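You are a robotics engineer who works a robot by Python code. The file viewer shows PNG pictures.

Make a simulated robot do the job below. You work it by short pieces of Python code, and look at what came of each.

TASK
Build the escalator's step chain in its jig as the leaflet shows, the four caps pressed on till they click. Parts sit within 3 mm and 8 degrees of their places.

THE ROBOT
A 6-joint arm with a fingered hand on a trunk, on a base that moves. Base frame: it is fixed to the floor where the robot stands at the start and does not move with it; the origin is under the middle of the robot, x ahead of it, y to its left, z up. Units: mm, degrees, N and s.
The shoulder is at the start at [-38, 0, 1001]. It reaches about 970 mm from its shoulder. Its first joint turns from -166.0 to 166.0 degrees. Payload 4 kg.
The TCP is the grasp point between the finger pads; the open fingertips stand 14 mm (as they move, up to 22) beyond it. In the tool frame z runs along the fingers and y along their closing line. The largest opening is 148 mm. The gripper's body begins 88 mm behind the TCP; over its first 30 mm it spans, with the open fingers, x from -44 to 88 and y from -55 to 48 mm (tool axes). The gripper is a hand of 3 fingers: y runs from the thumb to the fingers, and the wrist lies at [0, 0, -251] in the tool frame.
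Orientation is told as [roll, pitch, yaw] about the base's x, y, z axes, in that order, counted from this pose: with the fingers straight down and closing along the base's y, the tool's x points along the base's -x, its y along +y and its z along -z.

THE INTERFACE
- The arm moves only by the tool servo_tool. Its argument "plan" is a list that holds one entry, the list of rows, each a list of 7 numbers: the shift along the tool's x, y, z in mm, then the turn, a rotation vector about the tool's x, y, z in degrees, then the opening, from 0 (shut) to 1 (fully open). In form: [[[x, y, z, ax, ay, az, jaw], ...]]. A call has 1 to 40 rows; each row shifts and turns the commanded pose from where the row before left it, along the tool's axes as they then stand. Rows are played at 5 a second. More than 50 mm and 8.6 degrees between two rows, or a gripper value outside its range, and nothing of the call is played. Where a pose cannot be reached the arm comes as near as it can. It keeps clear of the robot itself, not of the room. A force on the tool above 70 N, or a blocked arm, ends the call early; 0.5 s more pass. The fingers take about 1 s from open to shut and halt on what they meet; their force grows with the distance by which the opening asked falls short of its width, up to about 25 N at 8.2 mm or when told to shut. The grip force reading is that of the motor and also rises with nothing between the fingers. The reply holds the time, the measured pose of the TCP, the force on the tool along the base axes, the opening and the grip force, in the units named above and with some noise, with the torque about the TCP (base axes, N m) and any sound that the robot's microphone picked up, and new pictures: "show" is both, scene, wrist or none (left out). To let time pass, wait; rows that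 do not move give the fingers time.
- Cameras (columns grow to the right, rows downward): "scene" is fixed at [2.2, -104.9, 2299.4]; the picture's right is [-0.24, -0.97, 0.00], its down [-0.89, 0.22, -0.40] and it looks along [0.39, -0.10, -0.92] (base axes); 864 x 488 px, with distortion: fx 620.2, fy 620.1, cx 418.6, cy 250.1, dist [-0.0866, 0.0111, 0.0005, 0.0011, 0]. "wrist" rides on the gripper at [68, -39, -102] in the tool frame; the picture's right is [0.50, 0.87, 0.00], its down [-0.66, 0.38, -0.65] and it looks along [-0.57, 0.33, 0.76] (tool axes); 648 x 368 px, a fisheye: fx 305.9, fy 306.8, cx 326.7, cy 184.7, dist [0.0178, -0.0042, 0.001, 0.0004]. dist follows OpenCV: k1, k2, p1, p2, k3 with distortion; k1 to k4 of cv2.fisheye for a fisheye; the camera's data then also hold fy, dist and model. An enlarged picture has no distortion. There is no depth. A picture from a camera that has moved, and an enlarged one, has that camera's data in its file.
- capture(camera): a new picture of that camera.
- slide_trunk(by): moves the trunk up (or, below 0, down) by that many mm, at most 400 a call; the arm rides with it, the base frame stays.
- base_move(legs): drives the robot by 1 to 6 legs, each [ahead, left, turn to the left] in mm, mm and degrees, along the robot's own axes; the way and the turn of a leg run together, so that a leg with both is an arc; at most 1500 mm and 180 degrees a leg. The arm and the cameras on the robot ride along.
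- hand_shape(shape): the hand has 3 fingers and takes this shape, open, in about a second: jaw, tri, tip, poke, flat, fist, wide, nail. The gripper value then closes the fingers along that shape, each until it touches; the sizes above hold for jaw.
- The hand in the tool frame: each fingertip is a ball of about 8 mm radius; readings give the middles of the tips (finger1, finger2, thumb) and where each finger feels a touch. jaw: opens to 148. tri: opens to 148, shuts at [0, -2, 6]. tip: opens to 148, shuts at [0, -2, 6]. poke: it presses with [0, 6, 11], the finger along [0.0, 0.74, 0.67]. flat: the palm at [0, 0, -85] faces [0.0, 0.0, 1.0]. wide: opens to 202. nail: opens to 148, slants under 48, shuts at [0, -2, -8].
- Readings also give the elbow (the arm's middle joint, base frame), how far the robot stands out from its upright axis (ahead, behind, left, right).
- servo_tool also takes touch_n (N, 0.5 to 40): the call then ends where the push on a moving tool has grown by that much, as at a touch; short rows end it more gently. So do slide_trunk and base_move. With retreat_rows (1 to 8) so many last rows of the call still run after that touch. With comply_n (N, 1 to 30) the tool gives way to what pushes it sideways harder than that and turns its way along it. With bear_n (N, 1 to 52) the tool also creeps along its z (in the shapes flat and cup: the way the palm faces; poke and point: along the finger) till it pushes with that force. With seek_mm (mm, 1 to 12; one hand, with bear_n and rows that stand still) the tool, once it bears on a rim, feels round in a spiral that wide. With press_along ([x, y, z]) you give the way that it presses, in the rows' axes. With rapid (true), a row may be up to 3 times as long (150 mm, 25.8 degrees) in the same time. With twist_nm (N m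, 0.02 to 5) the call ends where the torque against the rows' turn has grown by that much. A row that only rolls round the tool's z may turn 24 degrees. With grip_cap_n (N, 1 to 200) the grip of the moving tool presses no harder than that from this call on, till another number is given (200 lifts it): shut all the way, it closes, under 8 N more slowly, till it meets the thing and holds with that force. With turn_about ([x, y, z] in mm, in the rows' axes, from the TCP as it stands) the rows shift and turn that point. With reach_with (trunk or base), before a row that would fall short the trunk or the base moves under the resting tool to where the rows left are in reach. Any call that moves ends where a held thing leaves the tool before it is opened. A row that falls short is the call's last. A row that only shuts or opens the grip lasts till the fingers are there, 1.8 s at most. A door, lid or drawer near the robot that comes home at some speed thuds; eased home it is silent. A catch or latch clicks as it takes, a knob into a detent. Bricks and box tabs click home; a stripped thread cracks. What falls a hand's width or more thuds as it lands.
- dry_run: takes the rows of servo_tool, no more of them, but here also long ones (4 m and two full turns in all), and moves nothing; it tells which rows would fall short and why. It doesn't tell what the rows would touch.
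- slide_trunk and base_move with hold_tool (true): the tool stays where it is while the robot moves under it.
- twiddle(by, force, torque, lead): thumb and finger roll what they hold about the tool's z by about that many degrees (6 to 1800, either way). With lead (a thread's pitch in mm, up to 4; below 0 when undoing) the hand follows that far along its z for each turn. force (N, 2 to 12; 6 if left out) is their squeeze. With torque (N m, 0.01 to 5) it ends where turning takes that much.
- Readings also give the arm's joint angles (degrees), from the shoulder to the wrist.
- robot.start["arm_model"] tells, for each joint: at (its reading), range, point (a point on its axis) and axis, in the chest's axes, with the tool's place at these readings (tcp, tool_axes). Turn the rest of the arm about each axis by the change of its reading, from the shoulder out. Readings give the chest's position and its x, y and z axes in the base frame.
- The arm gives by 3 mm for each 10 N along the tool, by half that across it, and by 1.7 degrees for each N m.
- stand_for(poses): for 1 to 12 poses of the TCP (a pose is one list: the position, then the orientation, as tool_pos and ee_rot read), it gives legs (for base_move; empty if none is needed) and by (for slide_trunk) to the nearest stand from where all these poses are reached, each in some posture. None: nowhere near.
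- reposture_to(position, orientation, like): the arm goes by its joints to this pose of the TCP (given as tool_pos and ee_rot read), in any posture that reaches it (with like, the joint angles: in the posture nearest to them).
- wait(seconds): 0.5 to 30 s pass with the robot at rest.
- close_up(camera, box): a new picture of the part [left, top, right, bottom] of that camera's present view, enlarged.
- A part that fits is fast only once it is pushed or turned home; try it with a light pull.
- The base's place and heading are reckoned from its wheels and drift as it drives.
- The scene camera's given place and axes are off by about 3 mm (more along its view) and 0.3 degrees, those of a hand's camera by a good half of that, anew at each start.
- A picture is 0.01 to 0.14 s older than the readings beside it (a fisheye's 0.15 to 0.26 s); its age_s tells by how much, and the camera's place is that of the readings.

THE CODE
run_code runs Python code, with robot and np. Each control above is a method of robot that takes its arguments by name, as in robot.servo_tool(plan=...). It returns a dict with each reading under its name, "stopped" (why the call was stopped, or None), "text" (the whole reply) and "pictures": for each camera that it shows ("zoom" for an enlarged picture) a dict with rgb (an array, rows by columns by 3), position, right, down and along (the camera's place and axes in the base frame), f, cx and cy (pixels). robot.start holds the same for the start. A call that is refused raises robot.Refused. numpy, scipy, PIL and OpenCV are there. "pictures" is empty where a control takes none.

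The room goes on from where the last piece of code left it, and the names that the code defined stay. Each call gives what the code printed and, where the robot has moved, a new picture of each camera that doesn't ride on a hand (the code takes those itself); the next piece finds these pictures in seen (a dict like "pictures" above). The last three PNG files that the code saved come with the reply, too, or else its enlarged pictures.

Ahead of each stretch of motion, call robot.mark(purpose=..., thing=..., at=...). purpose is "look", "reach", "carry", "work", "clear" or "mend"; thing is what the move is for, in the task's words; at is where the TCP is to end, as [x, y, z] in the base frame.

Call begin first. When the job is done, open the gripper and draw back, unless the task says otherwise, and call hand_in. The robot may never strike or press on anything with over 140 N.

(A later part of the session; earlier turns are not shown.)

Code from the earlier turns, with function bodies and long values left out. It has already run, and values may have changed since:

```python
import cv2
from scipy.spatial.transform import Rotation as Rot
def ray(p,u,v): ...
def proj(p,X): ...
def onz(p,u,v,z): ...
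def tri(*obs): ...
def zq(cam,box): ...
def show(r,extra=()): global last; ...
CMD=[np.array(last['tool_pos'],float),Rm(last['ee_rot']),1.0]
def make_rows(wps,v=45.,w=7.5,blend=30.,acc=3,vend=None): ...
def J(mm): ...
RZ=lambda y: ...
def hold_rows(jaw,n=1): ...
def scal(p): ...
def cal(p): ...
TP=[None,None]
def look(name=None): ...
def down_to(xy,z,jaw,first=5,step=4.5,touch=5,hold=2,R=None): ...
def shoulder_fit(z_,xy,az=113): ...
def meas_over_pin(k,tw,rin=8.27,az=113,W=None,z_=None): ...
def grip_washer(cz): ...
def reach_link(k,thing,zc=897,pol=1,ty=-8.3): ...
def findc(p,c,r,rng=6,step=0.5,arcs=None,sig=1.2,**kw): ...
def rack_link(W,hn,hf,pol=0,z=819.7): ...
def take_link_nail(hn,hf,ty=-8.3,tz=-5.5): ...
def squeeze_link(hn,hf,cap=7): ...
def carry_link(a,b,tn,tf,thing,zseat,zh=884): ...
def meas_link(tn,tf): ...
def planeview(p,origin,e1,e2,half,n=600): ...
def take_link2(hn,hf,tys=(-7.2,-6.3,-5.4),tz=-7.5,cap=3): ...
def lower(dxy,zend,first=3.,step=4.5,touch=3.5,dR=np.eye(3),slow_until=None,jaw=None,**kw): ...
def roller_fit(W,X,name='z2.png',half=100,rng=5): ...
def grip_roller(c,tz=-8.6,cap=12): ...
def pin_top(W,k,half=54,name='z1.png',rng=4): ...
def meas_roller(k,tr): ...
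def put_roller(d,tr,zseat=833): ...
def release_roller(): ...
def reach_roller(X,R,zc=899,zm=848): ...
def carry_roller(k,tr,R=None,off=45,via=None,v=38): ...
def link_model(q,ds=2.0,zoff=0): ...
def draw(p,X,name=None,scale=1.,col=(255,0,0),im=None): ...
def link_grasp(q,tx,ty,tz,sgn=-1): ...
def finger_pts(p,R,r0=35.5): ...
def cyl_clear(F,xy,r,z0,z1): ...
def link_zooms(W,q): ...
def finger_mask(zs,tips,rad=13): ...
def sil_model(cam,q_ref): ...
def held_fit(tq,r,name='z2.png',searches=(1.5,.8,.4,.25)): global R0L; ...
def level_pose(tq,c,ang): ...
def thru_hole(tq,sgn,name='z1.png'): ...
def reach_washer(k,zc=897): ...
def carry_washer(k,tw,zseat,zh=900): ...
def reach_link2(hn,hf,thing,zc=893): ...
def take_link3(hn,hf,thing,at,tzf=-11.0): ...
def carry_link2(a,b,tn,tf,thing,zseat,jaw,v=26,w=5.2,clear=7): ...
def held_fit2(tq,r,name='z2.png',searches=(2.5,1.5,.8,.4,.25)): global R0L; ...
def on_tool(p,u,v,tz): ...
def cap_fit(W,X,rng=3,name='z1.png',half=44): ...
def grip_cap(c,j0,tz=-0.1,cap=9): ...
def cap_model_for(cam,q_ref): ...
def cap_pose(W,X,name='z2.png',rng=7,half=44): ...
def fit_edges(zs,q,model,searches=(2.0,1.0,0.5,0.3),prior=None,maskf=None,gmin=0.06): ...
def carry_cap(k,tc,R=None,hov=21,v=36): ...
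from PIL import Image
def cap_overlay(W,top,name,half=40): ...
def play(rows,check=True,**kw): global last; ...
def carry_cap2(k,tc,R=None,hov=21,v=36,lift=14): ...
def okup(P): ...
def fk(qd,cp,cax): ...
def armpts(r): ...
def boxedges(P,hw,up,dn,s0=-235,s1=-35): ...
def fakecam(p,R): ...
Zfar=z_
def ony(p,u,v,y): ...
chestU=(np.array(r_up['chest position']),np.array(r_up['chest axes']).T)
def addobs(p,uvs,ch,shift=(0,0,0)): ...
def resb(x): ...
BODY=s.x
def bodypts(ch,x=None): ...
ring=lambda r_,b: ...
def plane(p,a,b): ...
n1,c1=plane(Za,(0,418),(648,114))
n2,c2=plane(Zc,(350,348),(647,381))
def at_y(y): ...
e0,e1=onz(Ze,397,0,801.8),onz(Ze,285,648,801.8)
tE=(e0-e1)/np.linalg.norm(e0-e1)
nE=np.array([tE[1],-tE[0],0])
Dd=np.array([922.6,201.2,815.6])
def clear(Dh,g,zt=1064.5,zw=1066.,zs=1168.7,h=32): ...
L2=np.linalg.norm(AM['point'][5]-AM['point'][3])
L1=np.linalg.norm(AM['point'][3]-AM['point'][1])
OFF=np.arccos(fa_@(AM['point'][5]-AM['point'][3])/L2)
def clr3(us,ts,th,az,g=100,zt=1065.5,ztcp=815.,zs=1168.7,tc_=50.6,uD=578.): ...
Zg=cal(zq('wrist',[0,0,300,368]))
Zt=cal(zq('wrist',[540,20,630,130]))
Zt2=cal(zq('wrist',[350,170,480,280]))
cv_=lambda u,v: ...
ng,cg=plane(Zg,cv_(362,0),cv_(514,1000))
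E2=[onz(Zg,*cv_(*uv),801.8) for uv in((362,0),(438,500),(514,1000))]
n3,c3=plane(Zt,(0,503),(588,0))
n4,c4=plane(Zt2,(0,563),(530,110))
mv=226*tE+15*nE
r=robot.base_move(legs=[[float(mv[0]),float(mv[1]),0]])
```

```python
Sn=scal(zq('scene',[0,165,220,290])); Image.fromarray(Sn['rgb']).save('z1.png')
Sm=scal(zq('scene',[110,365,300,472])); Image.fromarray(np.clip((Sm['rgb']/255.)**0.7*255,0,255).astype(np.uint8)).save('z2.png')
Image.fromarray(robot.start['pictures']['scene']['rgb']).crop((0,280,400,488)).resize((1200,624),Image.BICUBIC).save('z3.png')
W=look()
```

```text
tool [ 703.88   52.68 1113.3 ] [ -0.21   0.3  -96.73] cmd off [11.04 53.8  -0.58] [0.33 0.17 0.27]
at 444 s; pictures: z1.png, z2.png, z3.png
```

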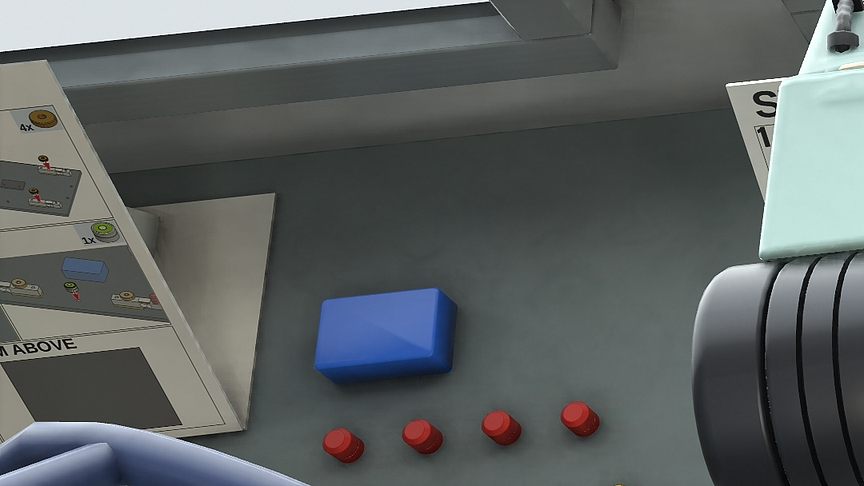

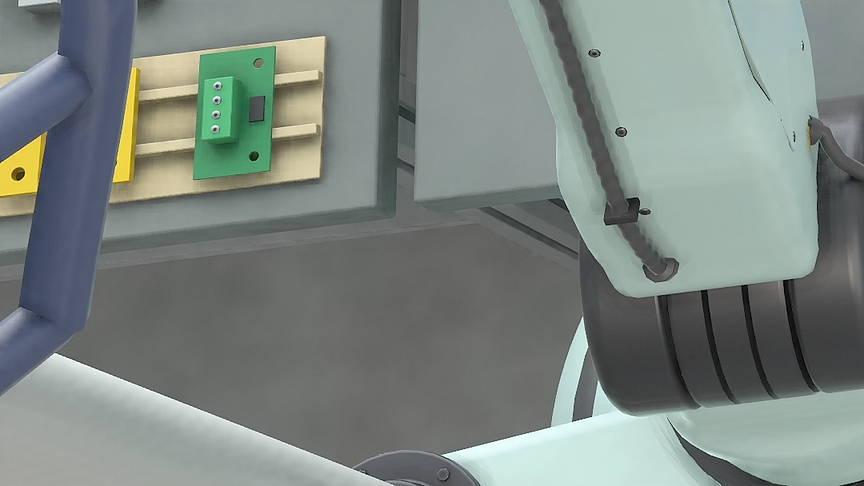

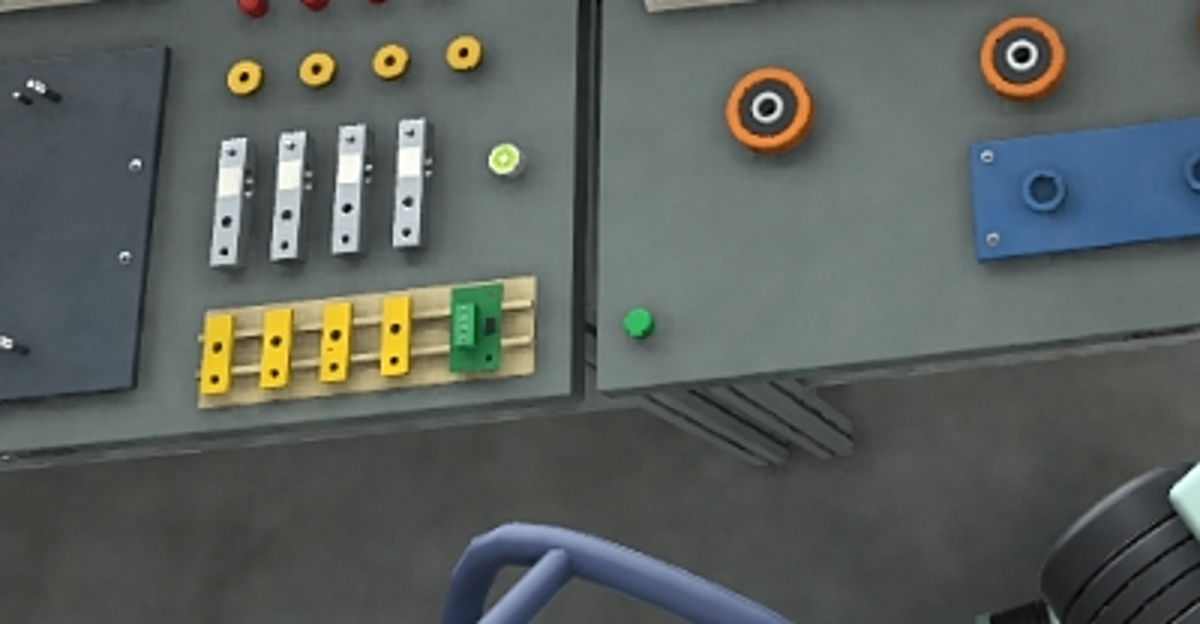

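```python
St=scal(robot.start['pictures']['scene'])
c3_=lambda u,v:((u+.5)/3-.5,280+(v+.5)/3-.5)
for n,uv in (('my leg front right',(853,455)),('my leg front left',(815,459)),('my leg rear right',(855,425)),('nb leg front right',(786,463)),('nb leg front left',(752,467))):
    print(n,onz(St,*c3_(*uv),0))
UT=lambda X:np.round([(np.array(X)-e0)@nE,(np.array(X)-Dd)@tE,X[2]],1)
so=np.array([0,5.7,0])
for n,p,uv,z in (('my corner',Sm,(416,202),801.8),('nb corner',Sm,(378,204),801.8),('nb edge',Sm,(0,251),801.8),('my edge',Sm,(555,185),801.8),('nb rack',Sm,(321,178),806),('my left edge',Sm,(418,0),801.8),
                 ('nb leaflet bottom',Sn,(243,430),806),('nb leaflet top',Sn,(46,61),1065),('nb plate corner',Sn,(275,194),805),('blue box',Sn,(440,289),835),('blue box2',Sn,(435,350),835),('red',Sn,(578,415),825),('far edge',Sn,(700,110),801.8)):
    X=onz(p,*uv,z)+so; print(n,X,UT(X))
for n,uv,z in (('plate corner',(256,214),805),('plate side',(141,177),805),('bench corner',(444,209),801.8),('bench side',(128,97),801.8),('bench side2',(300,162),801.8),('nb corner',(497,186),801.8),('nb side',(112,34),801.8)):
    print(n,UT(onz(Zfar,*uv,z)))
```

```text
my leg front right [407.84 301.5    0.  ]
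my leg front left [413.94 347.45   0.  ]
my leg rear right [442.66 293.06   0.  ]
nb leg front right [417.46 382.73   0.  ]
nb leg front left [422.37 424.     0.  ]
my corner [362.87 357.84 801.8 ] [  3.6  87.4 801.8]
nb corner [366.93 378.4  801.8 ] [  5.1 108.3 801.8]
nb edge [392.27 582.94 801.8 ] [  5.4 314.4 801.8]
my edge [353.3  281.89 801.8 ] [  3.3  10.9 801.8]
nb rack [387.86 406.4  806.  ] [ 22.5 138.7 806. ]
my left edge [476.33 345.08 801.8 ] [117.7  88.6 801.8]
nb leaflet bottom [800.26 692.78 806.  ] [397.  473.1 806. ]
nb leaflet top [ 949.74  674.05 1065.  ] [ 547.6  472.6 1065. ]
nb plate corner [988.81 668.38 805.  ] [587.1 471.8 805. ]
blue box [861.57 539.39 835.  ] [476.5 328.3 835. ]
blue box2 [813.93 544.91 835.  ] [428.5 327.9 835. ]
red [744.04 453.78 825.  ] [370.2 229.  825. ]
far edge [985.39 355.78 801.8 ] [621.7 161.1 801.8]
plate corner [518.8  50.6 805. ]
plate side [426.3  49.3 805. ]
bench corner [620.5  92.9 801.8]
bench side [368.1  88.7 801.8]
bench side2 [498.7  88.6 801.8]
nb corner [621.6 116.7 801.8]
nb side [324.4 114.4 801.8]
at 444 s; pictures: none, as the robot has not moved
```

```python
uD=578.2
def obst():
    o={}
    s=np.arange(0,298,4.); t=np.r_[np.arange(-150,50,5.),50.6]; S_,T_=np.meshgrid(s,t)
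    o['board']=np.c_[477-uD-S_.ravel()*.5+1.3,T_.ravel(),1066.5-S_.ravel()*.866]
    pr=[]
    for z in np.arange(805,1030,5.):
        a0=477-uD-(1066.5-z)*.577; a1=-59-(z-805)*0.27
        for a in np.arange(a0,a1+1,5.): pr+= [[a,-29,z]]
        pr+=[[a1,t_,z] for t_ in np.arange(-150,-29,5.)]
    o['prop']=np.array(pr)
    A_,T_=np.meshgrid(np.arange(-59,-200,-4.),np.arange(50.6,-100,-4.)); o['plate']=np.c_[A_.ravel(),T_.ravel(),A_.ravel()*0+805]
    Z_,T_=np.meshgrid(np.arange(848,900,4.),np.arange(66,-150,-4.)); f1=np.c_[Z_.ravel()*0+63,T_.ravel(),Z_.ravel()]
    Z_,T_=np.meshgrid(np.arange(900,1300,5.),np.arange(66,18,-4.)); o['window']=np.r_[f1,np.c_[Z_.ravel()*0+63,T_.ravel(),Z_.ravel()]]
    return o
OB=obst()
from scipy.spatial import cKDTree
KT={k:cKDTree(v) for k,v in OB.items()}
RB_=np.stack([nE,tE,[0,0,1.]],1)   # bench -> base
def handR(th,az,yaw):
    """tool rotation in bench axes: upright hand of that yaw, wrist leaned th toward azimuth az"""
    ax=np.array([-np.sin(np.radians(az)),np.cos(np.radians(az)),0]); return Rot.from_rotvec(ax*th,degrees=True).as_matrix()@RZ(yaw)
def spheres(p,R,rho):
    out=[]
    K=[(rho,5.5,8),(min(rho+19,62),-8,10),(66 if rho>22 else 62,-42,13),(45,-100,14)]
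    for az in (30,150,-90):
        u=np.array([np.cos(np.radians(az)),np.sin(np.radians(az)),0])
        for (ra,za,wa),(rb,zb,wb) in zip(K[:-1],K[1:]):
            for s in np.linspace(0,1,6): out.append(np.r_[p+R@(u*(ra+(rb-ra)*s)+[0,0,za+(zb-za)*s]),wa+(wb-wa)*s])
    for z,r_ in ((-110,55),(-130,55),(-160,40),(-190,36),(-220,36)): out.append(np.r_[p+R@[0,0,z],r_])
    out.append(np.r_[p+R@[72,-41,-110],24])
    return np.array(out)
def allclear(p,R,rho,S_=(-97.3-uD,396,1169.)):
    F=spheres(p,R,rho); res={}
    for k,kt in KT.items(): res[k]=round(float((kt.query(F[:,:3])[0]-F[:,3]).min()),1)
    res['bench']=round(float((F[:,2]-F[:,3]).min()-801.8),1)
    h=-R[:,2]; w=p+251*h; d=np.array(S_)-w; Dh=np.hypot(*d[:2]); D=np.linalg.norm(d); res['D']=round(D)
    e=np.arccos(np.clip((L2**2+D**2-L1**2)/(2*L2*D),-1,1))+np.arctan2(d[2],Dh)-OFF
    f=np.r_[d[:2]/Dh*np.cos(e),np.sin(e)]; b=np.cross(f,h); b/=np.linalg.norm(b); c=np.cross(f,b)
    pts=OB['board']-w; q_=np.abs(np.c_[pts@f-140,pts@b,pts@c])-(np.array([115,30,32])-8)
    res['forearm']=round(float((np.linalg.norm(np.maximum(q_,0),axis=1)+np.minimum(q_.max(1),0)-8).min()),1)
    rr=np.hypot(pts@f,pts@c); ax=np.abs(pts@b)
    d1=np.hypot(np.maximum(rr-34,0),np.maximum(ax-42,0)); d2=np.hypot(np.maximum(np.hypot(pts@f-20,pts@c)-30,0),np.maximum(ax-56,0))
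    res['drum']=round(float(d1.min()),1); res['cable']=round(float(d2.min()),1); res['w']=np.round(w).tolist()
    return res
print('grip')
for a,t in ((-20,66),(-30,70),(-38,70),(-45,70)):
    for th,az in ((8,90),(9,110),(10,100),(10,120),(12,105)):
        print(a,t,th,az,allclear(np.array([a,t,817.]),handR(th,az,-90),17))
print('hook')
for th,az in ((30,112),(33,112),(36,112),(40,112)):
    print(th,az,allclear(np.array([11,-27,819.]),handR(th,az,az-210),12))
```

```text
grip
-20 66 8 90 {'board': 61.5, 'prop': 74.8, 'plate': 14.7, 'window': 29.4, 'bench': -0.3, 'D': 726, 'forearm': 47.9, 'drum': 40.8, 'cable': 22.3, 'w': [-20.0, 101.0, 1066.0]}
-20 66 9 110 {'board': 53.2, 'prop': 72.6, 'plate': 13.7, 'window': 35.3, 'bench': 0.1, 'D': 713, 'forearm': 43.9, 'drum': 32.7, 'cable': 17.9, 'w': [-33.0, 103.0, 1065.0]}
-20 66 10 100 {'board': 60.2, 'prop': 76.1, 'plate': 14.2, 'window': 33.3, 'bench': -0.5, 'D': 716, 'forearm': 50.8, 'drum': 40.6, 'cable': 24.8, 'w': [-28.0, 109.0, 1064.0]}
-20 66 10 120 {'board': 48.4, 'prop': 71.2, 'plate': 12.9, 'window': 39.0, 'bench': 0.3, 'D': 706, 'forearm': 41.6, 'drum': 29.5, 'cable': 15.5, 'w': [-42.0, 104.0, 1064.0]}
-20 66 12 105 {'board': 60.7, 'prop': 77.6, 'plate': 13.8, 'window': 36.6, 'bench': -0.7, 'D': 708, 'forearm': 54.6, 'drum': 43.0, 'cable': 28.6, 'w': [-34.0, 116.0, 1063.0]}
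-30 70 8 90 {'board': 55.6, 'prop': 73.5, 'plate': 14.3, 'window': 40.0, 'bench': -0.3, 'D': 716, 'forearm': 46.7, 'drum': 36.2, 'cable': 20.7, 'w': [-30.0, 105.0, 1066.0]}
-30 70 9 110 {'board': 48.2, 'prop': 71.8, 'plate': 13.6, 'window': 45.9, 'bench': 0.1, 'D': 703, 'forearm': 43.7, 'drum': 31.3, 'cable': 17.3, 'w': [-43.0, 107.0, 1065.0]}
-30 70 10 100 {'board': 55.3, 'prop': 75.2, 'plate': 13.9, 'window': 44.0, 'bench': -0.5, 'D': 706, 'forearm': 50.3, 'drum': 38.4, 'cable': 24.3, 'w': [-38.0, 113.0, 1064.0]}
-30 70 10 120 {'board': 44.0, 'prop': 70.7, 'plate': 13.2, 'window': 49.6, 'bench': 0.3, 'D': 695, 'forearm': 43.0, 'drum': 29.1, 'cable': 15.1, 'w': [-52.0, 108.0, 1064.0]}
-30 70 12 105 {'board': 56.7, 'prop': 76.5, 'plate': 13.6, 'window': 47.3, 'bench': -0.7, 'D': 698, 'forearm': 55.1, 'drum': 42.4, 'cable': 28.4, 'w': [-44.0, 120.0, 1063.0]}
-38 70 8 90 {'board': 49.6, 'prop': 69.8, 'plate': 12.2, 'window': 47.8, 'bench': -0.3, 'D': 708, 'forearm': 43.5, 'drum': 31.6, 'cable': 17.5, 'w': [-38.0, 105.0, 1066.0]}
-38 70 9 110 {'board': 42.9, 'prop': 68.8, 'plate': 11.8, 'window': 53.8, 'bench': 0.1, 'D': 696, 'forearm': 42.1, 'drum': 28.3, 'cable': 14.3, 'w': [-51.0, 107.0, 1065.0]}
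-38 70 10 100 {'board': 49.9, 'prop': 70.4, 'plate': 11.8, 'window': 51.8, 'bench': -0.5, 'D': 699, 'forearm': 48.1, 'drum': 35.3, 'cable': 21.3, 'w': [-46.0, 113.0, 1064.0]}
-38 70 10 120 {'board': 38.9, 'prop': 67.9, 'plate': 11.7, 'window': 57.4, 'bench': 0.3, 'D': 688, 'forearm': 42.6, 'drum': 26.1, 'cable': 12.1, 'w': [-60.0, 108.0, 1064.0]}
-38 70 12 105 {'board': 51.8, 'prop': 71.0, 'plate': 11.6, 'window': 55.1, 'bench': -0.7, 'D': 690, 'forearm': 53.8, 'drum': 39.6, 'cable': 25.6, 'w': [-52.0, 120.0, 1063.0]}
-45 70 8 90 {'board': 44.7, 'prop': 64.9, 'plate': 11.8, 'window': 54.7, 'bench': -0.3, 'D': 702, 'forearm': 41.2, 'drum': 28.7, 'cable': 14.7, 'w': [-45.0, 105.0, 1066.0]}
-45 70 9 110 {'board': 38.4, 'prop': 64.2, 'plate': 11.4, 'window': 60.7, 'bench': 0.1, 'D': 689, 'forearm': 41.7, 'drum': 25.6, 'cable': 11.6, 'w': [-58.0, 107.0, 1065.0]}
-45 70 10 100 {'board': 45.5, 'prop': 65.6, 'plate': 11.4, 'window': 58.6, 'bench': -0.5, 'D': 692, 'forearm': 47.1, 'drum': 32.7, 'cable': 18.7, 'w': [-53.0, 113.0, 1064.0]}
-45 70 10 120 {'board': 34.8, 'prop': 63.7, 'plate': 11.2, 'window': 64.3, 'bench': 0.3, 'D': 682, 'forearm': 43.1, 'drum': 23.4, 'cable': 9.4, 'w': [-67.0, 108.0, 1064.0]}
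-45 70 12 105 {'board': 47.7, 'prop': 66.4, 'plate': 11.1, 'window': 61.9, 'bench': -0.7, 'D': 684, 'forearm': 53.5, 'drum': 37.2, 'cable': 23.2, 'w': [-59.0, 120.0, 1063.0]}
hook
30 112 {'board': 56.1, 'prop': 16.4, 'plate': 19.3, 'window': 8.7, 'bench': 1.4, 'D': 721, 'forearm': 32.4, 'drum': 27.1, 'cable': 9.0, 'w': [-36.0, 89.0, 1036.0]}
33 112 {'board': 58.8, 'prop': 16.9, 'plate': 17.4, 'window': 10.1, 'bench': 1.3, 'D': 715, 'forearm': 38.6, 'drum': 32.8, 'cable': 15.1, 'w': [-40.0, 100.0, 1030.0]}
36 112 {'board': 62.4, 'prop': 16.8, 'plate': 15.2, 'window': 11.7, 'bench': 1.2, 'D': 708, 'forearm': 45.3, 'drum': 38.8, 'cable': 21.8, 'w': [-44.0, 110.0, 1022.0]}
40 112 {'board': 68.4, 'prop': 16.7, 'plate': 12.2, 'window': 13.9, 'bench': 1.1, 'D': 701, 'forearm': 54.7, 'drum': 47.6, 'cable': 31.9, 'w': [-49.0, 123.0, 1011.0]}
at 444 s; pictures: none, as the robot has not moved
```

```python
robot.mark(purpose="reach", thing="fourth green cap behind the leaflet", at=[780.,619.,1113.])
r=robot.base_move(legs=[[-120,92,0],[32,398,0]]); show(r,('robot x, y, heading','stands out','heard','chest position'))
W=look('z1.png'); W_h=W; r_h=r
Zh=cal(zq('wrist',[0,0,300,368])); im=np.clip((Zh['rgb']/255.)**0.7*255,0,255).astype(np.uint8); Image.fromarray(im).save('z2.png')
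```

```text
t 449.1 stopped None pos [619.1, 547.2, 1113.8] rot [0.0, 0.2, -97.1] F [0.7, -0.5, 0.0] gap 49.1 grip 0.1
robot x, y, heading [142.7, 607.6, -0.6]
stands out [526.0, 260.0, 357.0, 260.0]
heard None
chest position [106.3, 610.1, 1170.1]
tool [ 616.95  546.61 1113.81] [ -0.18   0.23 -97.18] cmd off [-86.92 493.93   0.51] [ 0.25  0.15 -0.18]
at 449 s; pictures: scene, z1.png, z2.png
```

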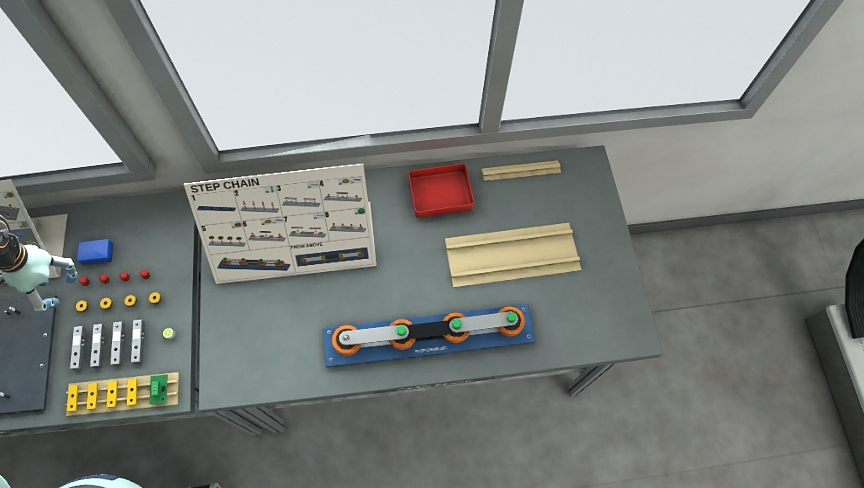

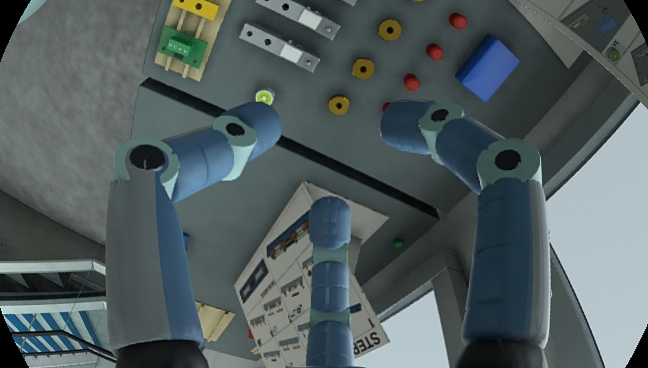

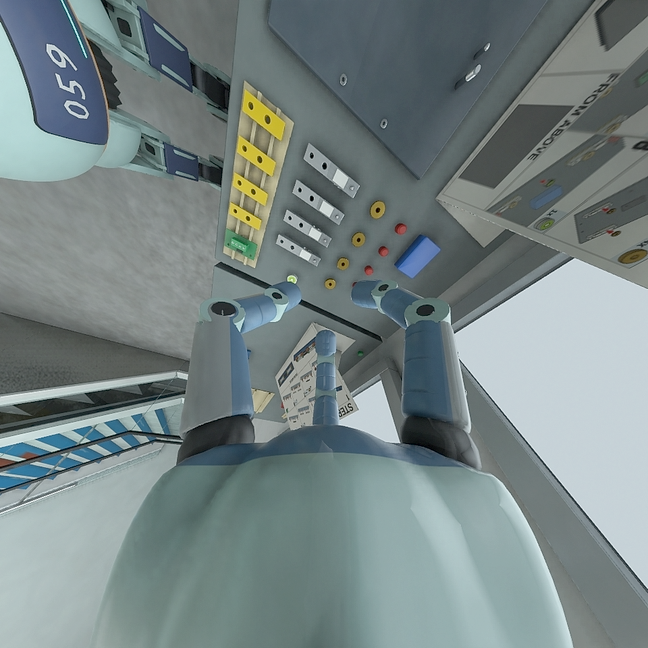

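```python
Z1=cal(zq('wrist',[350,190,470,290])); Image.fromarray(np.clip((Z1['rgb']/255.)**0.6*255,0,255).astype(np.uint8)).save('z1.png')
Z2=cal(zq('wrist',[110,0,230,120])); Image.fromarray(np.clip((Z2['rgb']/255.)**0.7*255,0,255).astype(np.uint8)).save('z2.png')
Z3=cal(zq('wrist',[350,290,430,368])); Image.fromarray(np.clip((Z3['rgb']/255.)**0.7*255,0,255).astype(np.uint8)).save('z3.png')
```

```text
at 449 s; pictures: z1.png, z2.png, z3.png
```

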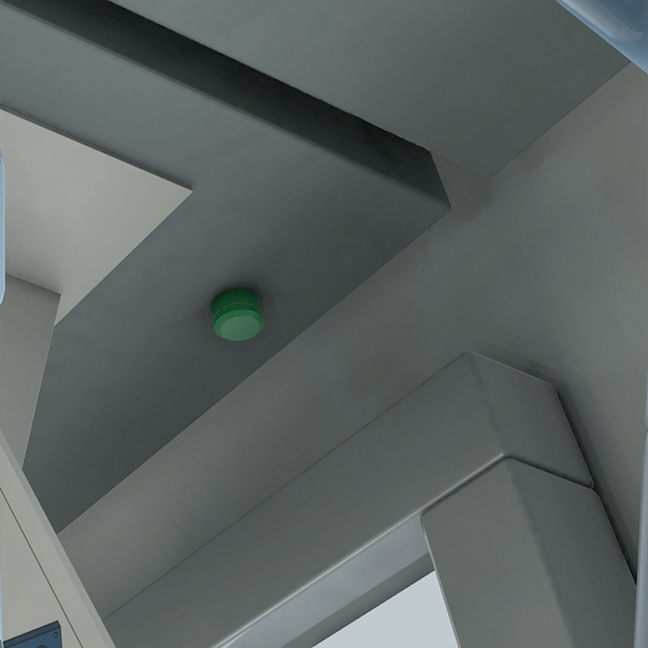

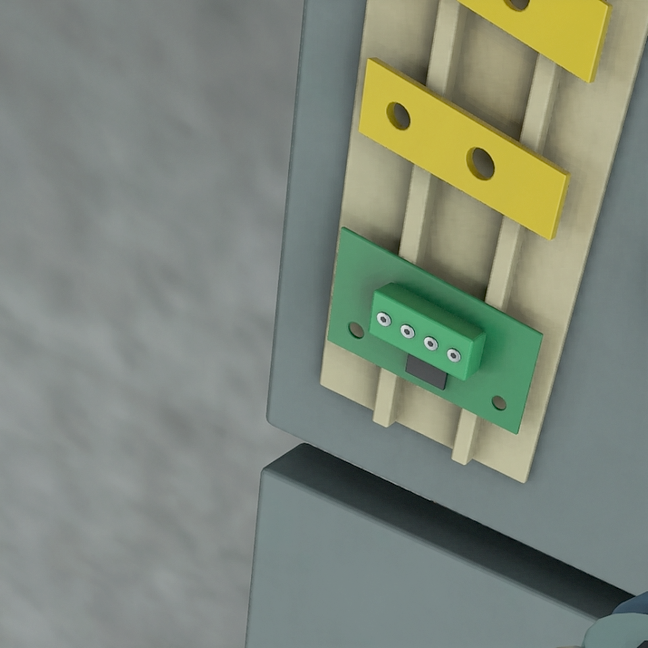

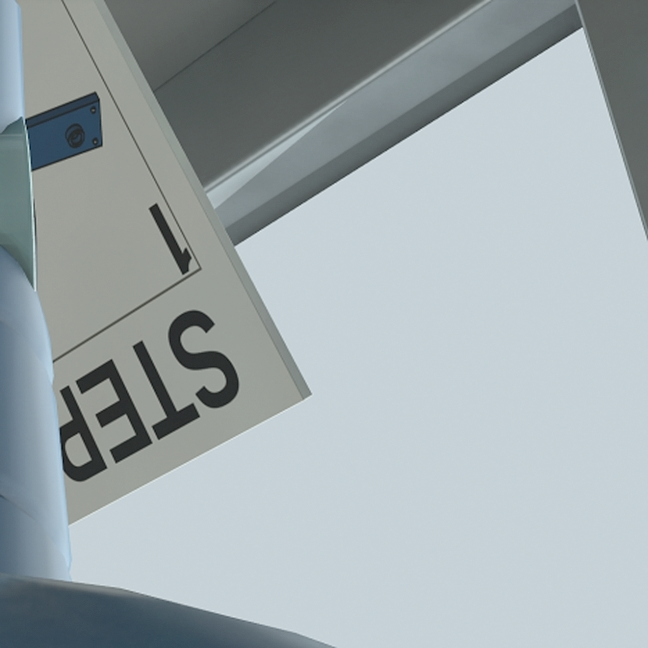

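```python
for n,p,uv,z in (('capD',Z1,(238.5,326),815.6),('plate corner',Z1,(193,191),805),('plate side',Z1,(0,108),805),('bench corner',Z1,(452,209),801.8),('bench left',Z1,(0,0),801.8),('far edge',Z1,(60,532),801.8),('nb corner',Z1,(492,176),801.8),('prop foot',Z1,(59,294),805),('prop foot2',Z1,(6,274),805),
      ('my front corner',Z2,(261,471),801.8),('my edge',Z2,(244,648),801.8),('nb front corner',Z2,(266,423),801.8),('nb edge',Z2,(303,0),801.8),('nb edge wide',Zh,(240,0),801.8),('leaflet corner',Z3,(303,399),1066)):
    print(n,UT(onz(p,*uv,z)))
print('base',UT([142.7,607.6,0]),'shoulder',UT(armpts(r_h)['sh']))
def on_t(p,uv,t):
    o,d=ray(p,*uv); return o+d*(t-(o-Dd)@tE)/(d@tE)
tp=UT(onz(Z1,59,294,805))[1]
print('prop top',UT(on_t(Z1,(24,470),tp)))
tc0=UT(onz(Z1,193,191,805))[1]
print('leaflet corner on t',UT(on_t(Z3,(303,399),tc0)))
for uv in((471,351),(508,456)): print('frame',UT(tri((Z1,*uv),(Zfar,*({351:(503,321),456:(605,415)}[uv[1]])))[0]))
```

```text
capD [580.7   2.8 815.6]
plate corner [518.4  53.9 805. ]
plate side [423.8  54.1 805. ]
bench corner [622.3  96.9 801.8]
bench left [395.9  98.1 801.8]
far edge [ 622.4 -196.6  801.8]
nb corner [622.3 120.  801.8]
prop foot [507.7 -28.7 805. ]
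prop foot2 [480.  -28.9 805. ]
my front corner [  5.9  94.7 801.8]
my edge [  5.9  -2.  801.8]
nb front corner [  6.1 117.1 801.8]
nb edge [  5.  267.1 801.8]
nb edge wide [  6.8 481.8 801.8]
leaflet corner [ 477.2   51.8 1066. ]
base [-245.3  308.6    0. ] shoulder [-252.   310.  1168.1]
prop top [481.3 -28.7 902. ]
leaflet corner on t [ 475.3   53.9 1067. ]
frame [640.5  67.9 851.2]
frame [642.4  65.9 898.6]
at 449 s; pictures: none, as the robot has not moved
```

```python
Dd_old=Dd.copy()
Dn=onz(Z1,238.5,326,815.6); print(Dn)
robot.mark(purpose="reach", thing="fourth green cap behind the leaflet", at=[780.,619.,1113.])
r=robot.base_move(legs=[[161,73,0]]); show(r,('robot x, y, heading','stands out','heard','chest position'))
W=look('z1.png'); W_i=W; r_i=r
Zi=cal(zq('wrist',[0,0,300,368])); im=np.clip((Zi['rgb']/255.)**0.7*255,0,255).astype(np.uint8); Image.fromarray(im).save('z2.png')
u_,v_=proj(W,Dn); Z4=cal(zq('wrist',[u_-70,v_-60,u_+50,v_+40])); Image.fromarray(np.clip((Z4['rgb']/255.)**0.6*255,0,255).astype(np.uint8)).save('z3.png'); print(proj(Z4,Dn))
```

```text
[925.43 203.72 815.6 ]
t 451.0 stopped None pos [780.0, 622.0, 1113.6] rot [0.0, 0.2, -97.1] F [-0.2, -0.3, -0.3] gap 49.1 grip 0.0
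robot x, y, heading [303.7, 681.2, -0.5]
stands out [528.0, 260.0, 359.0, 260.0]
heard None
chest position [268.9, 682.6, 1171.5]
tool [ 778.88  620.67 1112.39] [ -0.15   0.25 -97.11] cmd off [161.92  74.06  -1.41] [ 0.27  0.12 -0.11]
[383.69 363.52]
at 451 s; pictures: scene, z1.png, z2.png, z3.png
```

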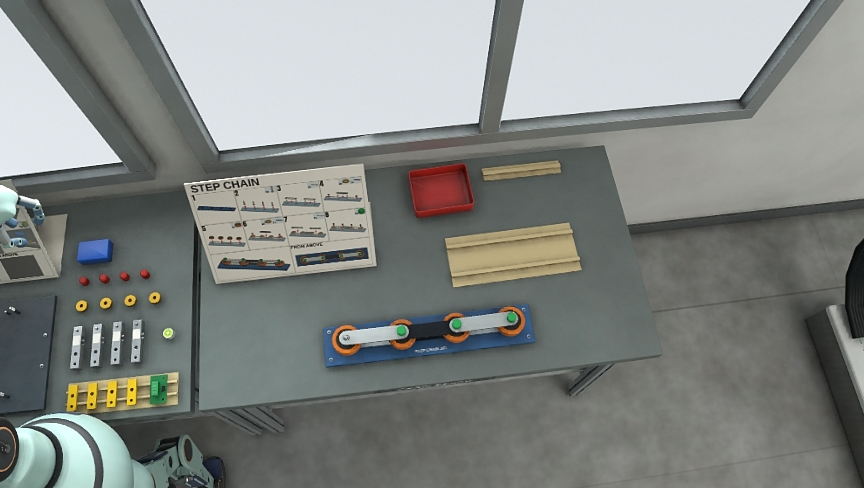

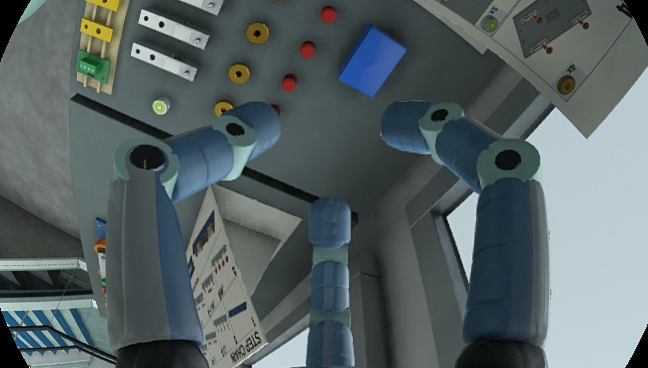

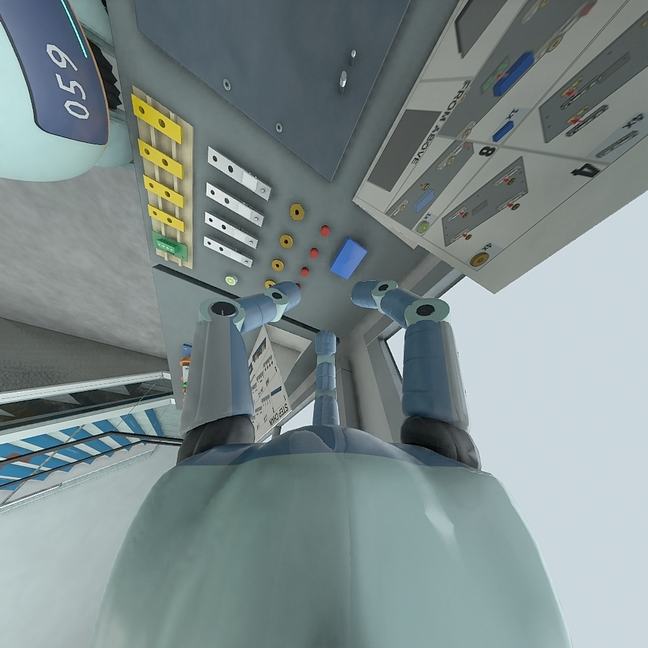

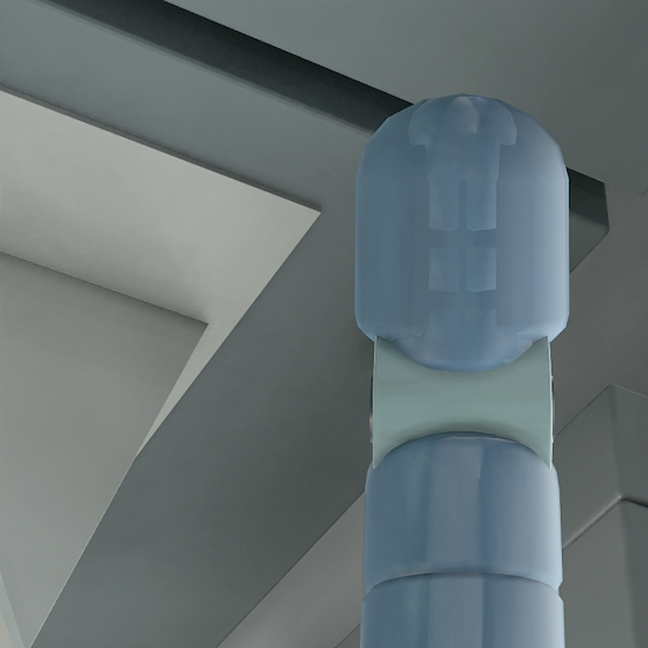

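```python
pc=onz(Z4,322,211,805); print('plate corner',UT(pc),'prop',UT(onz(Z4,208,323,805)),'bench corner',UT(onz(Z4,610,231,801.8)))
Dn=pc+62.3*nE-51.1*tE; Dn[2]=815.6; print(Dn)
CMD[1]=Rot.from_euler('z',-0.45,degrees=True).as_matrix()@CMD[1]
print(Rot.from_matrix(TP[1]@CMD[1].T).as_rotvec(degrees=True))
O_=np.r_[Dn[:2],0]
b2B=lambda x:O_+RB_@np.array(x,float)
B2b=lambda X:RB_.T@(np.array(X)-O_)
# obstacle clouds were made with D 59 mm behind the plate: shift them
OB={k:v+np.array([-3.,0.5,0]) for k,v in obst().items()}; KT={k:cKDTree(v) for k,v in OB.items()}
SH=B2b(armpts(r_i)['sh']); print('shoulder',SH)
def pose_m(m,th,az,rho,yaw=None):
    """pose (bench frame) with the middle of the two low fingertips at m"""
    R=handR(th,az,az-210 if yaw is None else yaw); ca=np.radians(-30)
    return np.array(m,float)-R@np.array([rho/2*np.cos(ca),rho/2*np.sin(ca),5.8]),R
AZ=120; dv=np.array([np.cos(np.radians(AZ)),np.sin(np.radians(AZ)),0])
ph,Rh=pose_m(-27*dv+[0,0,811.5],34,AZ,14); print('hook',ph,allclear(ph,Rh,14,SH))
print(Rh@np.array([np.cos(np.radians(-30)),np.sin(np.radians(-30)),0]))
pv=ph-Rh[:,2]*45+[0,0,8]; print('hover',pv,allclear(pv,Rh,14,SH))
def check_rows(rows,every=2):
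    p,R=CMD[0].copy(),CMD[1].copy()
    for i,row in enumerate(rows):
        p=p+R@np.array(row[:3]); R=R@Rot.from_rotvec(row[3:6],degrees=True).as_matrix()
        if i%every==0 or i==len(rows)-1: print(i,np.round(B2b(p)),allclear(B2b(p),RB_.T@R,8+row[6]*74,SH))
wps=[(b2B([-105,235,965]),RB_@handR(14,AZ,AZ-210),J(30)),(b2B([-52,95,890]),RB_@handR(29,AZ,AZ-210),J(14)),(b2B(pv),RB_@Rh,J(12))]
rows=make_rows(wps,30,6,40,4); check_rows(rows)
print(robot.dry_run(plan=[rows])['text'])
```

```text
plate corner [522.2  61.  805. ] prop [512.  -21.8 805. ] bench corner [625.8 103.5 801.8]
[930.09 210.28 815.6 ]
[0.27 0.12 0.34]
shoulder [-683.96  391.79 1169.46]
hook [ 14.78 -25.6  820.22] {'board': 49.9, 'prop': 11.2, 'plate': 19.2, 'window': 12.5, 'bench': 1.9, 'D': 709, 'forearm': 30.7, 'drum': 22.5, 'cable': 6.0, 'w': [-55.0, 96.0, 1028.0]}
[-0.41  0.72 -0.56]
hover [  2.2   -3.81 865.53] {'board': 34.1, 'prop': 29.6, 'plate': 55.4, 'window': 22.9, 'bench': 47.3, 'D': 681, 'forearm': 46.2, 'drum': 21.9, 'cable': 18.3, 'w': [-68.0, 118.0, 1074.0]}
0 [-197.  384. 1108.] {'board': 282.0, 'prop': 365.8, 'plate': 414.8, 'window': 331.1, 'bench': 292.4, 'D': 522, 'forearm': 433.1, 'drum': 400.6, 'cable': 402.4, 'w': [-198.0, 386.0, 1359.0]}
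2 [-182.  361. 1085.] {'board': 253.0, 'prop': 337.3, 'plate': 384.5, 'window': 305.3, 'bench': 269.2, 'D': 524, 'forearm': 406.7, 'drum': 372.6, 'cable': 375.4, 'w': [-188.0, 370.0, 1336.0]}
4 [-159.  323. 1049.] {'board': 209.2, 'prop': 293.8, 'plate': 335.9, 'window': 264.3, 'bench': 232.3, 'D': 530, 'forearm': 364.0, 'drum': 327.7, 'cable': 331.7, 'w': [-172.0, 346.0, 1299.0]}
6 [-136.  285. 1013.] {'board': 170.3, 'prop': 253.5, 'plate': 287.0, 'window': 223.7, 'bench': 195.4, 'D': 540, 'forearm': 320.5, 'drum': 282.7, 'cable': 287.4, 'w': [-156.0, 321.0, 1260.0]}
8 [-113.  247.  977.] {'board': 138.3, 'prop': 217.6, 'plate': 237.0, 'window': 183.6, 'bench': 159.3, 'D': 554, 'forearm': 276.6, 'drum': 238.0, 'cable': 242.8, 'w': [-141.0, 295.0, 1222.0]}
10 [-93. 202. 948.] {'board': 112.8, 'prop': 183.2, 'plate': 187.3, 'window': 147.9, 'bench': 129.3, 'D': 568, 'forearm': 235.1, 'drum': 195.7, 'cable': 201.1, 'w': [-130.0, 268.0, 1187.0]}
12 [-74. 154. 922.] {'board': 87.7, 'prop': 143.9, 'plate': 139.1, 'window': 112.4, 'bench': 103.4, 'D': 582, 'forearm': 193.7, 'drum': 153.5, 'cable': 159.6, 'w': [-123.0, 238.0, 1153.0]}
14 [-56. 106. 897.] {'board': 58.7, 'prop': 109.3, 'plate': 90.6, 'window': 85.5, 'bench': 78.8, 'D': 601, 'forearm': 151.6, 'drum': 111.8, 'cable': 117.5, 'w': [-114.0, 208.0, 1119.0]}
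16 [-31.  58. 881.] {'board': 40.1, 'prop': 79.0, 'plate': 61.6, 'window': 62.7, 'bench': 62.5, 'D': 633, 'forearm': 105.3, 'drum': 68.0, 'cable': 72.2, 'w': [-96.0, 169.0, 1096.0]}
18 [ -8.  15. 870.] {'board': 40.9, 'prop': 44.1, 'plate': 55.9, 'window': 35.7, 'bench': 51.8, 'D': 666, 'forearm': 63.6, 'drum': 33.5, 'cable': 33.6, 'w': [-76.0, 133.0, 1080.0]}
20 [  2.  -4. 866.] {'board': 34.1, 'prop': 29.6, 'plate': 55.4, 'window': 22.9, 'bench': 47.2, 'D': 681, 'forearm': 46.2, 'drum': 21.9, 'cable': 18.3, 'w': [-68.0, 118.0, 1074.0]}
every row is in reach
fingertips at the last pose, as now bent (base frame): [[957.0, 229.0, 852.0], [947.0, 181.0, 878.0], [906.0, 207.0, 853.0]]
at 451 s; pictures: scene
```

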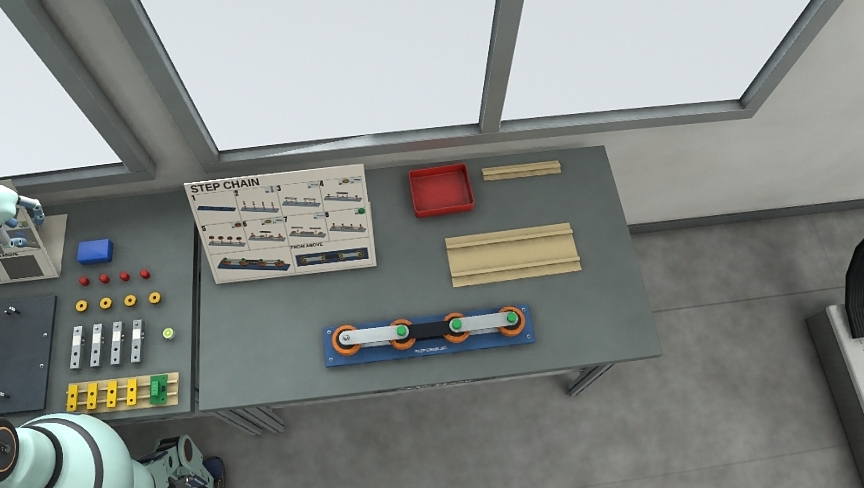

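```python
W=look()
Z4=cal(zq('wrist',[u_-70,v_-60,u_+50,v_+40])); im=np.clip((Z4['rgb']/255.)**0.6*255,0,255).astype(np.uint8)
draw(Z4,np.array([pc]),'z3.png',im=im)
for th,az in ((36,120),(39,120),(42,120),(39,116),(39,124)):
    dv_=np.array([np.cos(np.radians(az)),np.sin(np.radians(az)),0])
    ph,Rh=pose_m(-27*dv_+[0,0,811.5],th,az,14); print(th,az,allclear(ph,Rh,14,SH))
```

```text
tool [ 778.88  620.67 1112.39] [ -0.15   0.25 -97.11] cmd off [0. 0. 0.] [0.27 0.12 0.34]
Traceback (most recent call last):
  File "code251", line 3, in <module>
    draw(Z4,np.array([pc]),'z3.png',im=im)
    ~~~~^^^^^^^^^^^^^^^^^^^^^^^^^^^^^^^^^^
  File "code142", line 18, in draw
    for u,v in proj(p,X):
        ^^^
TypeError: cannot unpack non-iterable numpy.float64 object
at 451 s; pictures: 1297_zoom.png
```

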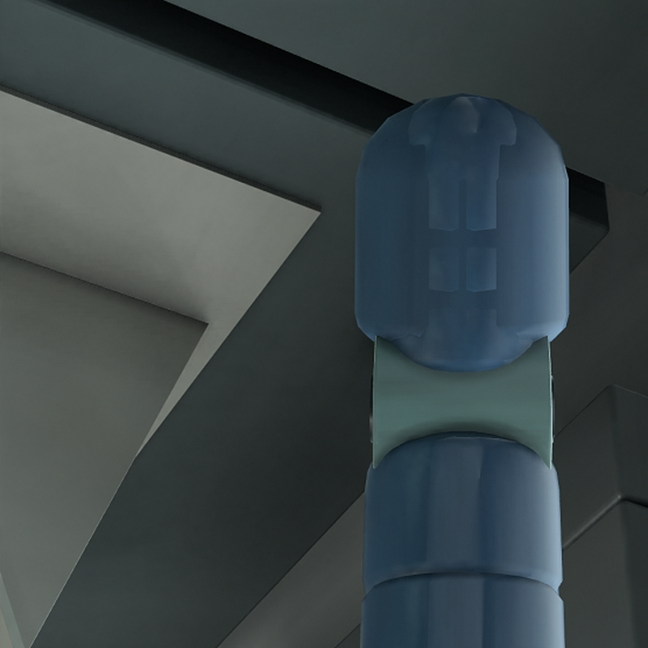

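```python
for th,az in ((36,120),(39,120),(42,120),(39,116),(39,124)):
    dv_=np.array([np.cos(np.radians(az)),np.sin(np.radians(az)),0])
    ph,Rh=pose_m(-27*dv_+[0,0,811.5],th,az,14); print(th,az,allclear(ph,Rh,14,SH))
# where the distal links are: picture of the present hand against my finger model
Wc=W; F=spheres(TP[0],TP[1],8+49/2)
im=np.clip((Wc['rgb']/255.)**0.7*255,0,255).astype(np.uint8); im=cv2.resize(im,None,fx=2,fy=2,interpolation=cv2.INTER_CUBIC)
for x in F[:54]:
    u,v=proj(Wc,x[:3]); rr=306*x[3]/np.linalg.norm(x[:3]-Wc['position']); cv2.circle(im,(int(u*2),int(v*2)),int(rr*2),(255,0,0),1)
Image.fromarray(im).save('z1.png')
```

```text
36 120 {'board': 51.4, 'prop': 11.4, 'plate': 17.7, 'window': 13.7, 'bench': 1.9, 'D': 704, 'forearm': 34.7, 'drum': 25.9, 'cable': 9.6, 'w': [-59.0, 102.0, 1023.0]}
39 120 {'board': 54.5, 'prop': 11.6, 'plate': 15.6, 'window': 15.3, 'bench': 1.9, 'D': 697, 'forearm': 40.8, 'drum': 31.3, 'cable': 16.0, 'w': [-65.0, 112.0, 1015.0]}
42 120 {'board': 58.4, 'prop': 11.6, 'plate': 13.3, 'window': 17.2, 'bench': 1.9, 'D': 691, 'forearm': 47.3, 'drum': 37.2, 'cable': 23.3, 'w': [-70.0, 121.0, 1007.0]}
39 116 {'board': 61.4, 'prop': 14.9, 'plate': 15.3, 'window': 12.7, 'bench': 1.9, 'D': 702, 'forearm': 47.0, 'drum': 38.9, 'cable': 23.1, 'w': [-57.0, 116.0, 1015.0]}
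39 124 {'board': 47.6, 'prop': 8.6, 'plate': 16.0, 'window': 18.2, 'bench': 1.9, 'D': 692, 'forearm': 34.8, 'drum': 23.6, 'cable': 8.9, 'w': [-72.0, 107.0, 1015.0]}
at 451 s; pictures: z1.png
```

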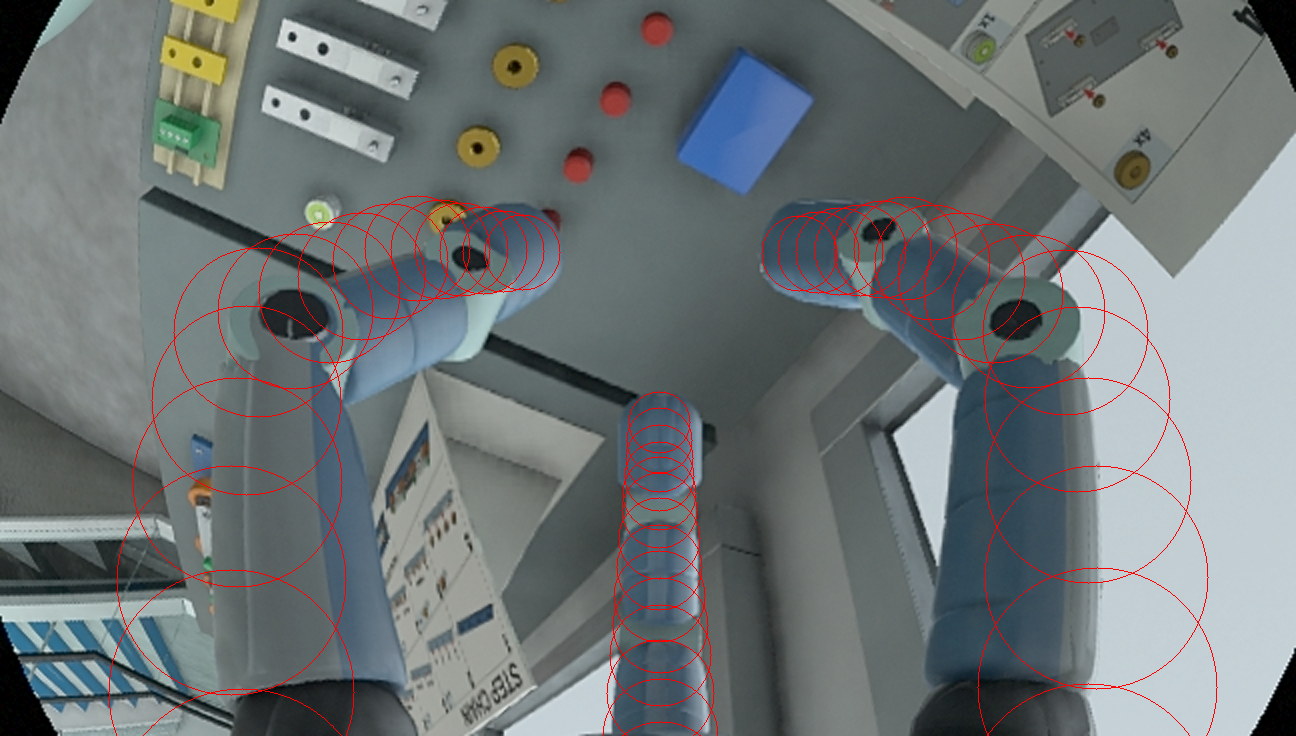

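```python
AZ=118; TH=39; dv=np.array([np.cos(np.radians(AZ)),np.sin(np.radians(AZ)),0])
ph,Rh=pose_m(-26*dv+[0,0,811.5],TH,AZ,14)
pv=ph+dv*22+[0,0,36]; print('hover',pv,allclear(pv,Rh,14,SH))
wps=[(b2B([-105,235,965]),RB_@handR(16,AZ,AZ-210),J(30)),(b2B([-50,95,885]),RB_@handR(34,AZ,AZ-210),J(14)),(b2B(pv),RB_@Rh,J(12))]
rows=make_rows(wps,30,6,40,4); check_rows(rows,3)
robot.mark(purpose="reach", thing="fourth green cap behind the leaflet", at=[float(x) for x in b2B(ph)])
r=play(rows+hold_rows(J(12),3)); print(r['fingertips'],r['joint angles'])
W=look('z1.png')
q=cap_pose(W,Dn,rng=9,half=40); print(B2b(q[:3]))
```

```text
hover [  2.72  -5.11 856.41] {'board': 49.8, 'prop': 31.1, 'plate': 45.3, 'window': 20.7, 'bench': 37.9, 'D': 675, 'forearm': 58.2, 'drum': 37.2, 'cable': 28.4, 'w': [-71.0, 134.0, 1051.0]}
0 [-197.  384. 1108.] {'board': 282.0, 'prop': 365.8, 'plate': 414.8, 'window': 331.1, 'bench': 292.4, 'D': 522, 'forearm': 433.3, 'drum': 400.8, 'cable': 402.6, 'w': [-198.0, 386.0, 1359.0]}
3 [-171.  341. 1067.] {'board': 230.6, 'prop': 315.1, 'plate': 360.0, 'window': 284.9, 'bench': 250.2, 'D': 525, 'forearm': 386.8, 'drum': 351.7, 'cable': 355.2, 'w': [-181.0, 360.0, 1317.0]}
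6 [-135.  284. 1012.] {'board': 170.0, 'prop': 253.1, 'plate': 286.2, 'window': 224.4, 'bench': 194.3, 'D': 538, 'forearm': 323.4, 'drum': 286.0, 'cable': 290.7, 'w': [-158.0, 326.0, 1258.0]}
9 [-101.  224.  960.] {'board': 123.1, 'prop': 198.8, 'plate': 210.5, 'window': 165.1, 'bench': 141.6, 'D': 558, 'forearm': 259.8, 'drum': 221.8, 'cable': 226.7, 'w': [-136.0, 290.0, 1200.0]}
12 [-73. 154. 918.] {'board': 93.9, 'prop': 145.3, 'plate': 136.6, 'window': 114.9, 'bench': 99.6, 'D': 576, 'forearm': 200.6, 'drum': 162.9, 'cable': 168.2, 'w': [-126.0, 252.0, 1143.0]}
15 [-43.  82. 882.] {'board': 58.1, 'prop': 95.8, 'plate': 65.7, 'window': 76.8, 'bench': 63.5, 'D': 609, 'forearm': 138.5, 'drum': 104.3, 'cable': 107.3, 'w': [-110.0, 208.0, 1088.0]}
18 [ -7.  13. 862.] {'board': 51.9, 'prop': 44.7, 'plate': 46.8, 'window': 33.1, 'bench': 43.2, 'D': 660, 'forearm': 74.4, 'drum': 48.4, 'cable': 43.9, 'w': [-80.0, 150.0, 1059.0]}
20 [  3.  -5. 856.] {'board': 49.8, 'prop': 31.1, 'plate': 45.3, 'window': 20.7, 'bench': 37.9, 'D': 675, 'forearm': 58.2, 'drum': 37.1, 'cable': 28.4, 'w': [-71.0, 134.0, 1051.0]}
t 455.8 stop=None pos [935.0, 206.4, 857.6] rot [22.0, -33.0, -105.3] err [2.83 1.54 1.2 ] [0.03 0.03 0.27] F [-0.1, 0.7, 0.3] gap 12.7 grip 0.1 
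[[12.5, 6.6, 6.5], [-12.2, 6.7, 6.1], [-0.3, -14.1, 5.9]] [28.7, 70.7, 0.0, 53.8, -48.9, 29.7, 18.6]
tool [935.01 207.01 857.03] [  21.97  -32.74 -105.25] cmd off [2.85 2.15 0.63] [ 0.29 -0.02  0.3 ]
n 91 med 0.021
cap top [929.47 204.89 814.56] [ 20.03 -18.51  33.09] tilt [ 0.47 -0.02]
[  0.05  -5.42 814.56]
at 456 s; pictures: scene, z1.png, z2.png
```

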